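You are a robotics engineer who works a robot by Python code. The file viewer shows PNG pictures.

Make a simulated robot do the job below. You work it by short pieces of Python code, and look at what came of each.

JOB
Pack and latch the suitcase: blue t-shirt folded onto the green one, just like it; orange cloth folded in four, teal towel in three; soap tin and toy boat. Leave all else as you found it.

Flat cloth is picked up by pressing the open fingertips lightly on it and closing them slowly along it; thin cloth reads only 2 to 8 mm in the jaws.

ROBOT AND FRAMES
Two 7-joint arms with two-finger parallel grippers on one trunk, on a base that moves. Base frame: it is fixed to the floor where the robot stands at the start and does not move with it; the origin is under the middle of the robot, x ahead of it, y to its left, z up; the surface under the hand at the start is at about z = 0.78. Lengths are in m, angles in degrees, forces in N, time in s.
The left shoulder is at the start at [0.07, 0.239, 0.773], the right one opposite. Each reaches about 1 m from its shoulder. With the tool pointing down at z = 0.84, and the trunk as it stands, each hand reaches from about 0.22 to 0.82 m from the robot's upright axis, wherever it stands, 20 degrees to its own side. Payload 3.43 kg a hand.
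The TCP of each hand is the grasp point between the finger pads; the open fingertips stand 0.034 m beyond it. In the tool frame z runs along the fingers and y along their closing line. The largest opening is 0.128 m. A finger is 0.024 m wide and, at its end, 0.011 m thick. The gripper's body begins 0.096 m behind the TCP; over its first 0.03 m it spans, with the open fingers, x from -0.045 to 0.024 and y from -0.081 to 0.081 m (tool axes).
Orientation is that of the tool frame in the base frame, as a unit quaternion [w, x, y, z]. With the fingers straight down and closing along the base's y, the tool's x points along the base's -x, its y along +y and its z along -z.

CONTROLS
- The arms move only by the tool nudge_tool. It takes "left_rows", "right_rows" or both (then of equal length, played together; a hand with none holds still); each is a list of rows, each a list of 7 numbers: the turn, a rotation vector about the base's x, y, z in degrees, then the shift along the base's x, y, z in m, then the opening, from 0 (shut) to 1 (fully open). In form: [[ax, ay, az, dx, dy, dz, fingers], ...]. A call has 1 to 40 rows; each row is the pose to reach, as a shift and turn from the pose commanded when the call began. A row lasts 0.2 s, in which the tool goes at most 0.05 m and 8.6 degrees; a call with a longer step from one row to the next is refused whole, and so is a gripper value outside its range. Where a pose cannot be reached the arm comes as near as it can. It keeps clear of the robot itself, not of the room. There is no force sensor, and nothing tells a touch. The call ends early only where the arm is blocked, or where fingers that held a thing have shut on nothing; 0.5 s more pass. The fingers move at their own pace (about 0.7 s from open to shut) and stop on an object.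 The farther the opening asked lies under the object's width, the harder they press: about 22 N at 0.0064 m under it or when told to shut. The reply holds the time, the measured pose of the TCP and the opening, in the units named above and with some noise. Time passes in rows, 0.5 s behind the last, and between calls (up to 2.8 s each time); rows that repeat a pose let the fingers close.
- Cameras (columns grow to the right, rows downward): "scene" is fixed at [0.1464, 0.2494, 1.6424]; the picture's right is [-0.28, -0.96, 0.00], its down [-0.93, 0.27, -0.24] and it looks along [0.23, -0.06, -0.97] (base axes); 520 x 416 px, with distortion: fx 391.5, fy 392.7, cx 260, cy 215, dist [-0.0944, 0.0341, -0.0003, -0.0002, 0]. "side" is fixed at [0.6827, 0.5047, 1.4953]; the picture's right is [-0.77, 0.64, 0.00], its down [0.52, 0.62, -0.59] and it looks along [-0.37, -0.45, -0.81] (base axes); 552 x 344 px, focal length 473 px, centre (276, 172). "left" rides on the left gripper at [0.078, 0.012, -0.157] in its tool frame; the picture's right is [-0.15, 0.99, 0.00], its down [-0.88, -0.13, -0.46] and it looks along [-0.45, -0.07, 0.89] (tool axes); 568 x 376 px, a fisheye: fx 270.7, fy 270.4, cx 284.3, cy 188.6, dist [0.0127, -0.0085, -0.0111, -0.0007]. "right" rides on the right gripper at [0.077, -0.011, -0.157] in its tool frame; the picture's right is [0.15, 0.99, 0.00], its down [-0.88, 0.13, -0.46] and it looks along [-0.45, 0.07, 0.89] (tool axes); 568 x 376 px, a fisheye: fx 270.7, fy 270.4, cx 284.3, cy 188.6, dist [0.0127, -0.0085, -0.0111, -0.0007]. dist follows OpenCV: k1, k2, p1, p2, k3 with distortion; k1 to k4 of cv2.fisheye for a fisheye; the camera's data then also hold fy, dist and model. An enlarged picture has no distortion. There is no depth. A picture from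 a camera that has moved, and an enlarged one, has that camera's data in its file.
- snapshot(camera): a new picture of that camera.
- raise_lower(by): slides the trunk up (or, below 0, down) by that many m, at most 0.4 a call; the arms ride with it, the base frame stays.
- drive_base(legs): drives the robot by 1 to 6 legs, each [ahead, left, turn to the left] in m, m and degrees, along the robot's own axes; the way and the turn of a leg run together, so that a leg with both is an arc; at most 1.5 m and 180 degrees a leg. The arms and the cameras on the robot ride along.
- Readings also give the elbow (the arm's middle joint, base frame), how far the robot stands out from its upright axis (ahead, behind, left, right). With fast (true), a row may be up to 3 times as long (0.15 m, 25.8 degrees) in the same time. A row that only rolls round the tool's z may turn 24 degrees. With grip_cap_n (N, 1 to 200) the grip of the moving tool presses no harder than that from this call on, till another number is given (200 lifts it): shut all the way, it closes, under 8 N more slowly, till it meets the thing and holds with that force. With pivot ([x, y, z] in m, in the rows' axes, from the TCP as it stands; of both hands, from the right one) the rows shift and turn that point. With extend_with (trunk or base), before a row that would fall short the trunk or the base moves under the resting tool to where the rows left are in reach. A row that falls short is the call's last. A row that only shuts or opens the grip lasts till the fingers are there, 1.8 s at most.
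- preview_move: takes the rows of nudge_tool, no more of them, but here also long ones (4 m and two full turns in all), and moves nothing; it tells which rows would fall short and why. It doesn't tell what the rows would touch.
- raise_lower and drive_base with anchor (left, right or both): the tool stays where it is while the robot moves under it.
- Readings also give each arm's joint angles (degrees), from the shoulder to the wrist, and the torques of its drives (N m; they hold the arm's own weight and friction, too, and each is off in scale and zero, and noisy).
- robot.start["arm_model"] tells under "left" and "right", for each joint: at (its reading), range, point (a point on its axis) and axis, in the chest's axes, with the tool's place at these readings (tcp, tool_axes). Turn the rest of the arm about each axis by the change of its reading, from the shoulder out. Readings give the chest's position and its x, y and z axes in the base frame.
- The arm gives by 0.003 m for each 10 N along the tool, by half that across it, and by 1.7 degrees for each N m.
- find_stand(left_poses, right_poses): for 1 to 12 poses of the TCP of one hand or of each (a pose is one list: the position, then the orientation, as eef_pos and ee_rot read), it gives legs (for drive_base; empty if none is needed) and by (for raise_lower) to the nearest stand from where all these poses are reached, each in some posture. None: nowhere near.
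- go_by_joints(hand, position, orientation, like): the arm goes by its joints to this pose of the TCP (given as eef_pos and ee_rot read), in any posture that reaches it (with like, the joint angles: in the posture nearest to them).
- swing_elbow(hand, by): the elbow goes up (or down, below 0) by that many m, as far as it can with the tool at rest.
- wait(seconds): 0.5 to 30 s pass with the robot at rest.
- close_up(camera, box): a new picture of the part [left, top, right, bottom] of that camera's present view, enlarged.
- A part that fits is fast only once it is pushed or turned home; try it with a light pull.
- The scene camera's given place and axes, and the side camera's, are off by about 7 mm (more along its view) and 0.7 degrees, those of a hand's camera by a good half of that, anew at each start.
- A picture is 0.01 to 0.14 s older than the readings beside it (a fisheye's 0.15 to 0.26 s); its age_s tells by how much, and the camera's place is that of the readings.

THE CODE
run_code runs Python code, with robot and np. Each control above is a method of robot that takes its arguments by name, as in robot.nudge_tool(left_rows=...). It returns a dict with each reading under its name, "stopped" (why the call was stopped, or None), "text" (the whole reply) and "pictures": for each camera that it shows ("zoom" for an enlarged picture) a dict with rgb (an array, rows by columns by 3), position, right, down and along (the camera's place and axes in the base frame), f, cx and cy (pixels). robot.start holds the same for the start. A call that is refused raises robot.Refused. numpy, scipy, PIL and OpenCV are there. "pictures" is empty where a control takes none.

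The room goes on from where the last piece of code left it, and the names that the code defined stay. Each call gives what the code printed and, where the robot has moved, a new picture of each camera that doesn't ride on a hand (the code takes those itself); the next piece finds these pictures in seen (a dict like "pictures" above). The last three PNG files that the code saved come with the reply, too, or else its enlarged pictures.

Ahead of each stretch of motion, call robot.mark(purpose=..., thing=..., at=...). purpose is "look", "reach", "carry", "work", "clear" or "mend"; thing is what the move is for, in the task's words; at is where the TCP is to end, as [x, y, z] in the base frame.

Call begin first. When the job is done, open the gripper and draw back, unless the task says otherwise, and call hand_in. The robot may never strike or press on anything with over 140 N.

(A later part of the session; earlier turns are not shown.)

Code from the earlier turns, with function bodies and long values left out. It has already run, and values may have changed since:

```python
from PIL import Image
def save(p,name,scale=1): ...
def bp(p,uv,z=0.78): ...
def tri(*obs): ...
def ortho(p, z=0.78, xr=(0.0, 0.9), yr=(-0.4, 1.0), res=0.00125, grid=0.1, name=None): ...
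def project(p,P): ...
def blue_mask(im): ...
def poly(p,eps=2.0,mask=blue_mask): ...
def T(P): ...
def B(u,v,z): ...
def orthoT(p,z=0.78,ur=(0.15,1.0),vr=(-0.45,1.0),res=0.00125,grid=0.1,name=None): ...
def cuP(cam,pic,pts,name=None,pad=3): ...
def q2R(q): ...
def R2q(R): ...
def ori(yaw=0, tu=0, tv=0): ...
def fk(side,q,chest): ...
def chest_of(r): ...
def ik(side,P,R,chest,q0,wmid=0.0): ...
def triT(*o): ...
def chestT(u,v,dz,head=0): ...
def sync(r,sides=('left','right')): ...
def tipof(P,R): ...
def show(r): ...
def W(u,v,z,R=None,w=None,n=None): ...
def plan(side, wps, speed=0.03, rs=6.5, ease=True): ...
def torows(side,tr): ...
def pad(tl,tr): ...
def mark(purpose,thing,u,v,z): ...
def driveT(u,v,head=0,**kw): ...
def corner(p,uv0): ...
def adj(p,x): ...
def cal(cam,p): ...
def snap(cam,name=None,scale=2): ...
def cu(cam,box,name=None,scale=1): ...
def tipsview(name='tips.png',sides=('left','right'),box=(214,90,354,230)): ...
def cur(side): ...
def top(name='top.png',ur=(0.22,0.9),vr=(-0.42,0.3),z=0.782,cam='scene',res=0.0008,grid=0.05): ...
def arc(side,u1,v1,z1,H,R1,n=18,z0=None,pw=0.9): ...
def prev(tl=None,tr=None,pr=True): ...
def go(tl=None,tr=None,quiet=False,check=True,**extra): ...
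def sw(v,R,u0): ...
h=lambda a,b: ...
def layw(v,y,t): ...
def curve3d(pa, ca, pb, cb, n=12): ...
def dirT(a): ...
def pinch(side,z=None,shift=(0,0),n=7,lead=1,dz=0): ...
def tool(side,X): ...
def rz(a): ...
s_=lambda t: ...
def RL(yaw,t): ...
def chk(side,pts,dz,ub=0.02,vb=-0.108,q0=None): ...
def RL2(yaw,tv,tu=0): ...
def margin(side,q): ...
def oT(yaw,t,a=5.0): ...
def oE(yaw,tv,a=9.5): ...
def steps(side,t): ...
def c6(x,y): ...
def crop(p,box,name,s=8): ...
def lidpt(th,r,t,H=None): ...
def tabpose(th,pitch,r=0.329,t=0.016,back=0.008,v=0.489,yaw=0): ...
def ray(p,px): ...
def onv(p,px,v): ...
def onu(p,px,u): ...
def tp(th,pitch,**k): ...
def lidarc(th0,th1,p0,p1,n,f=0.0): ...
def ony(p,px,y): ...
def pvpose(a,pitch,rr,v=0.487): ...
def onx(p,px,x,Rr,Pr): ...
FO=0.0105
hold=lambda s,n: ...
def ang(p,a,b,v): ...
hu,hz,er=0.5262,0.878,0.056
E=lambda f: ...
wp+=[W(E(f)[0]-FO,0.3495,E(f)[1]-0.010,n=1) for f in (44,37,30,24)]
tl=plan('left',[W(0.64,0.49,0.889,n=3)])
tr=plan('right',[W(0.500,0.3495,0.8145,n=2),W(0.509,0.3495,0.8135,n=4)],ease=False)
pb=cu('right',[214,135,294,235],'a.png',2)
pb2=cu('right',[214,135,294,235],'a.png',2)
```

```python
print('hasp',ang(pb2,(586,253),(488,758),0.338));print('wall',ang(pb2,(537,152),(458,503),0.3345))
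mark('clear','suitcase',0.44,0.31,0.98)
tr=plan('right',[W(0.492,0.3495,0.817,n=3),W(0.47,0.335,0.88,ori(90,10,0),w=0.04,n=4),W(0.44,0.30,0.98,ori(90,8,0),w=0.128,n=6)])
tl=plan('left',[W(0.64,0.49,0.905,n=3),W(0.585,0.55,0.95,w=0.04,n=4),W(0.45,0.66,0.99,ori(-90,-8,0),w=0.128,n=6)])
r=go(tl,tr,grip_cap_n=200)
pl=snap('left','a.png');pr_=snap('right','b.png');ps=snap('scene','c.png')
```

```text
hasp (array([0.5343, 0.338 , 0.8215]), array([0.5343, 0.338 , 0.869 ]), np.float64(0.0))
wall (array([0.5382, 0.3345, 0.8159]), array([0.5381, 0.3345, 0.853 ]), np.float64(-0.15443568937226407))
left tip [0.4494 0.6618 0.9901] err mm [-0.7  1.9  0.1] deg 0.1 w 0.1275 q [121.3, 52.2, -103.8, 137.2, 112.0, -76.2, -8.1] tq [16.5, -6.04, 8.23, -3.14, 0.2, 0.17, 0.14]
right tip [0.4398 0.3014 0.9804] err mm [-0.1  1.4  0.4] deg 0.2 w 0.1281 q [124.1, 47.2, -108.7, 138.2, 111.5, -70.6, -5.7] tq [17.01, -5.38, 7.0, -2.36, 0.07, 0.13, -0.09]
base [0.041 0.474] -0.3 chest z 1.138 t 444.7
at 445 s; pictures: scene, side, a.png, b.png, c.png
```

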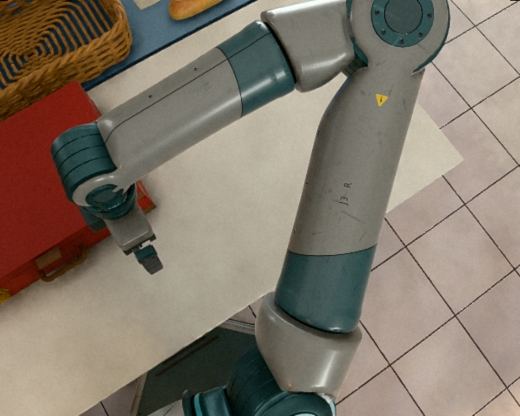

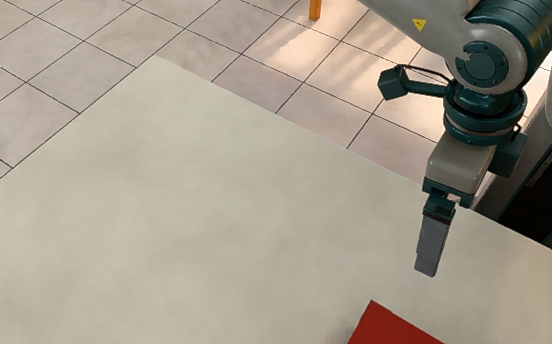

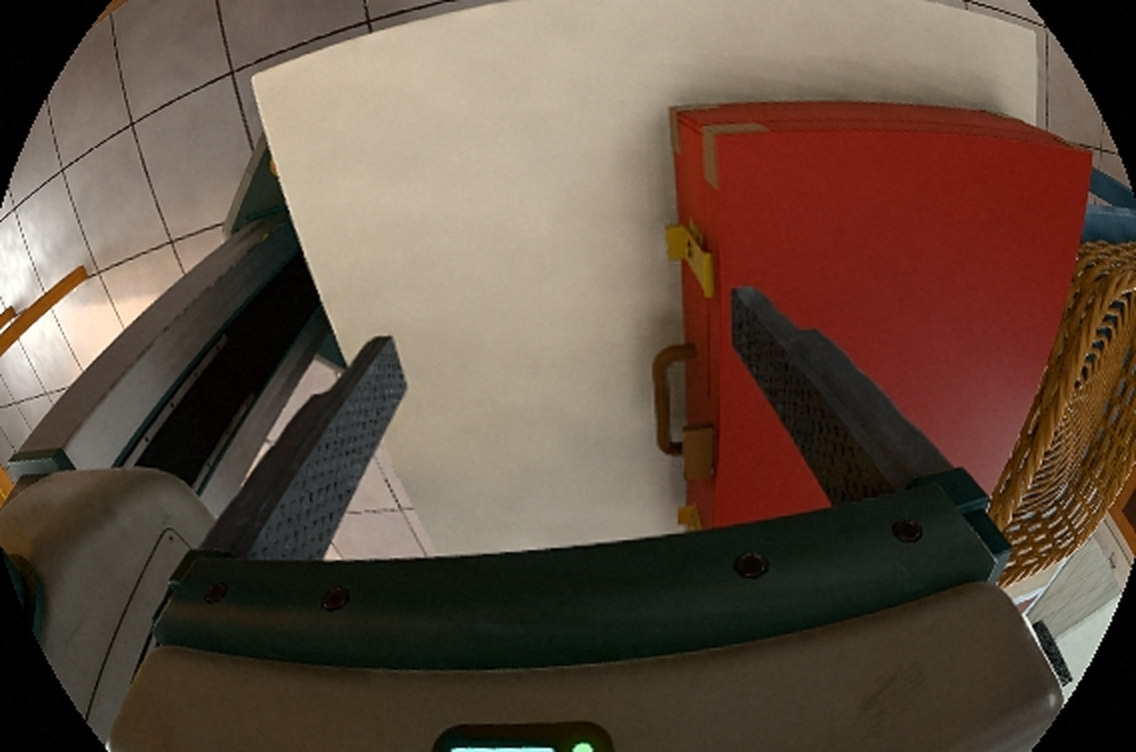

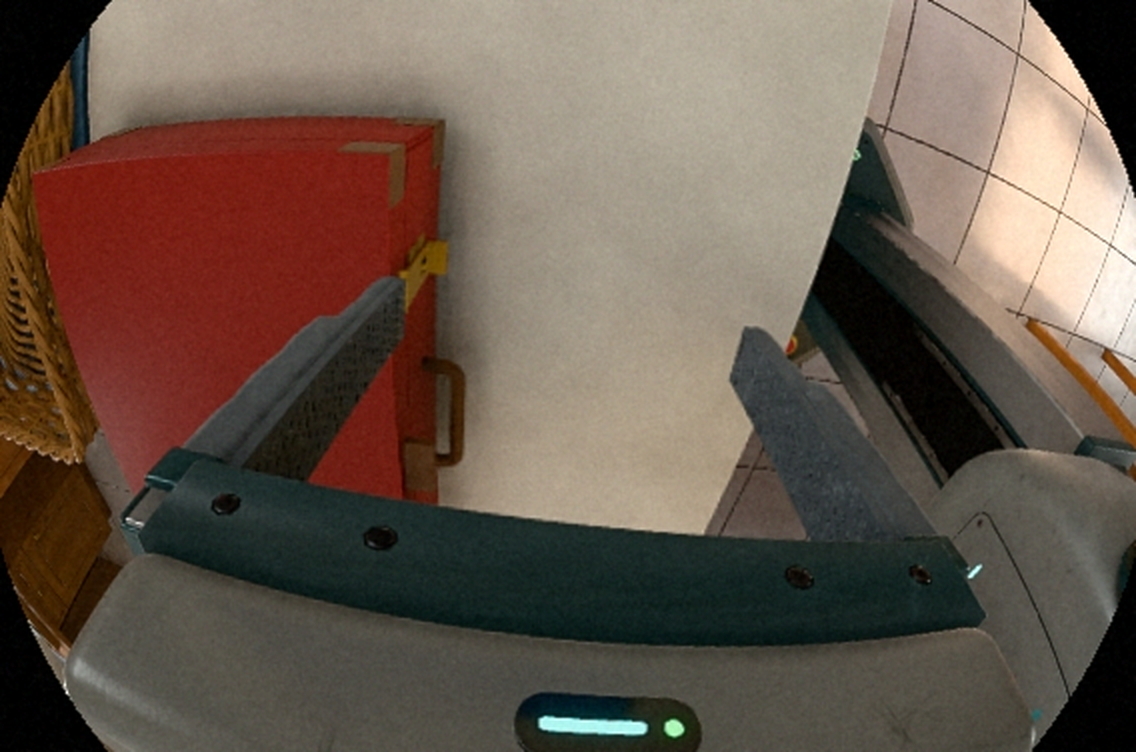

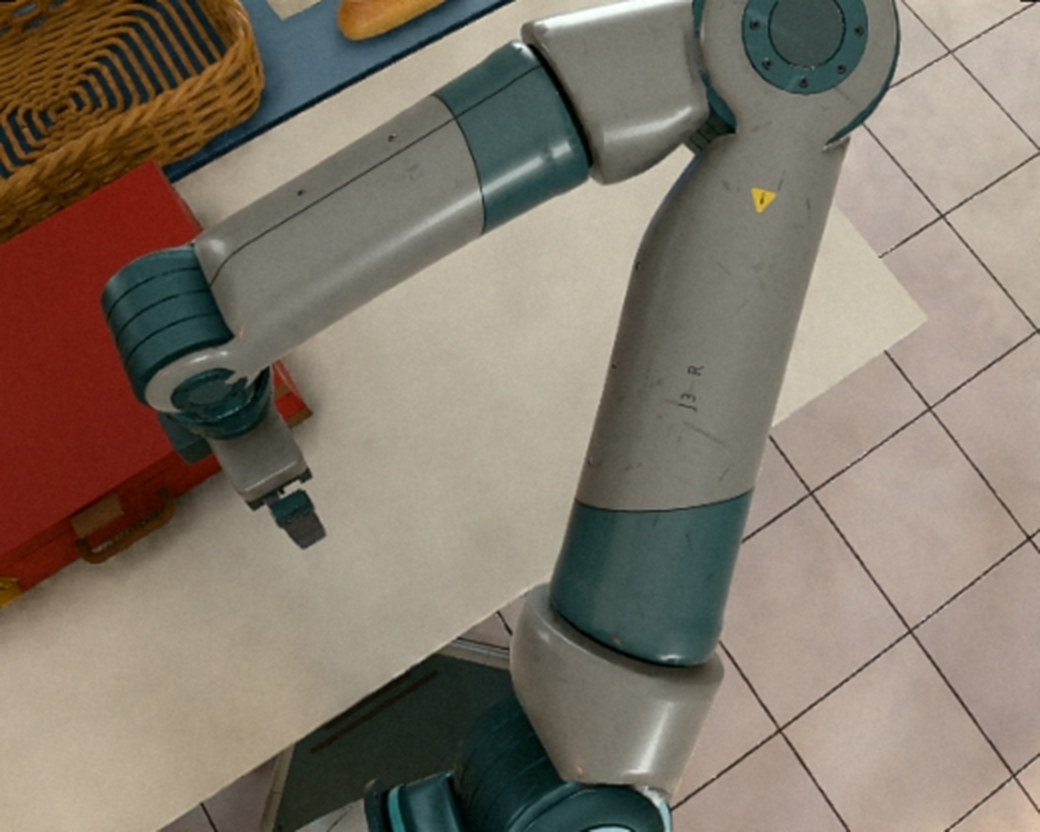

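```python
a=cu('left',[318,98,378,158]);b=cu('right',[182,105,242,165])
Image.fromarray(np.hstack([a['rgb'],b['rgb']])).save('a.png')
```

```text
at 445 s; pictures: a.png
```

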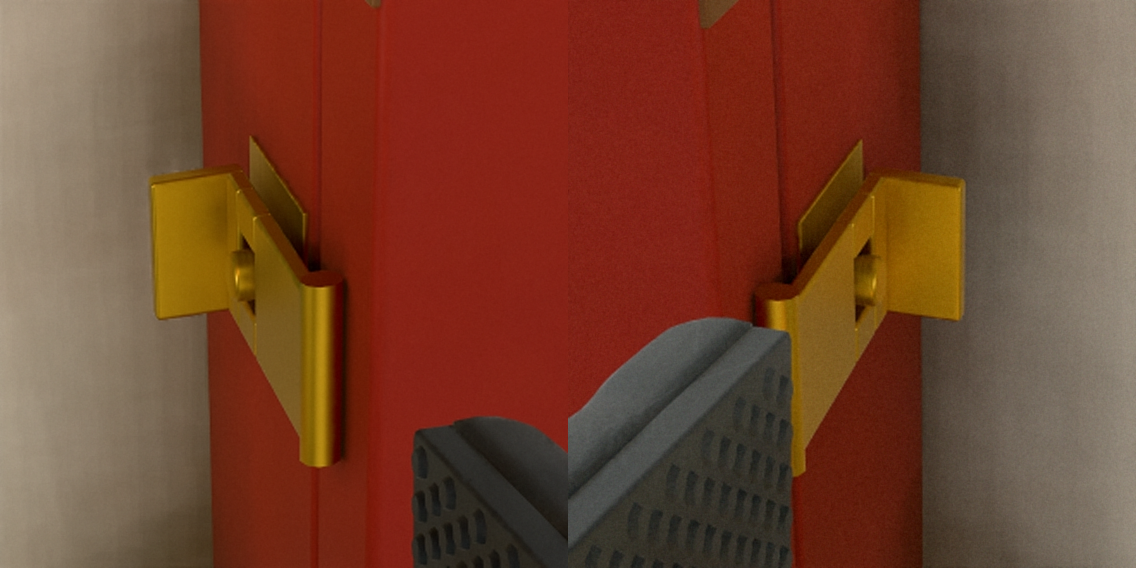

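Request:
hand_in()

```text
Handed in.
```

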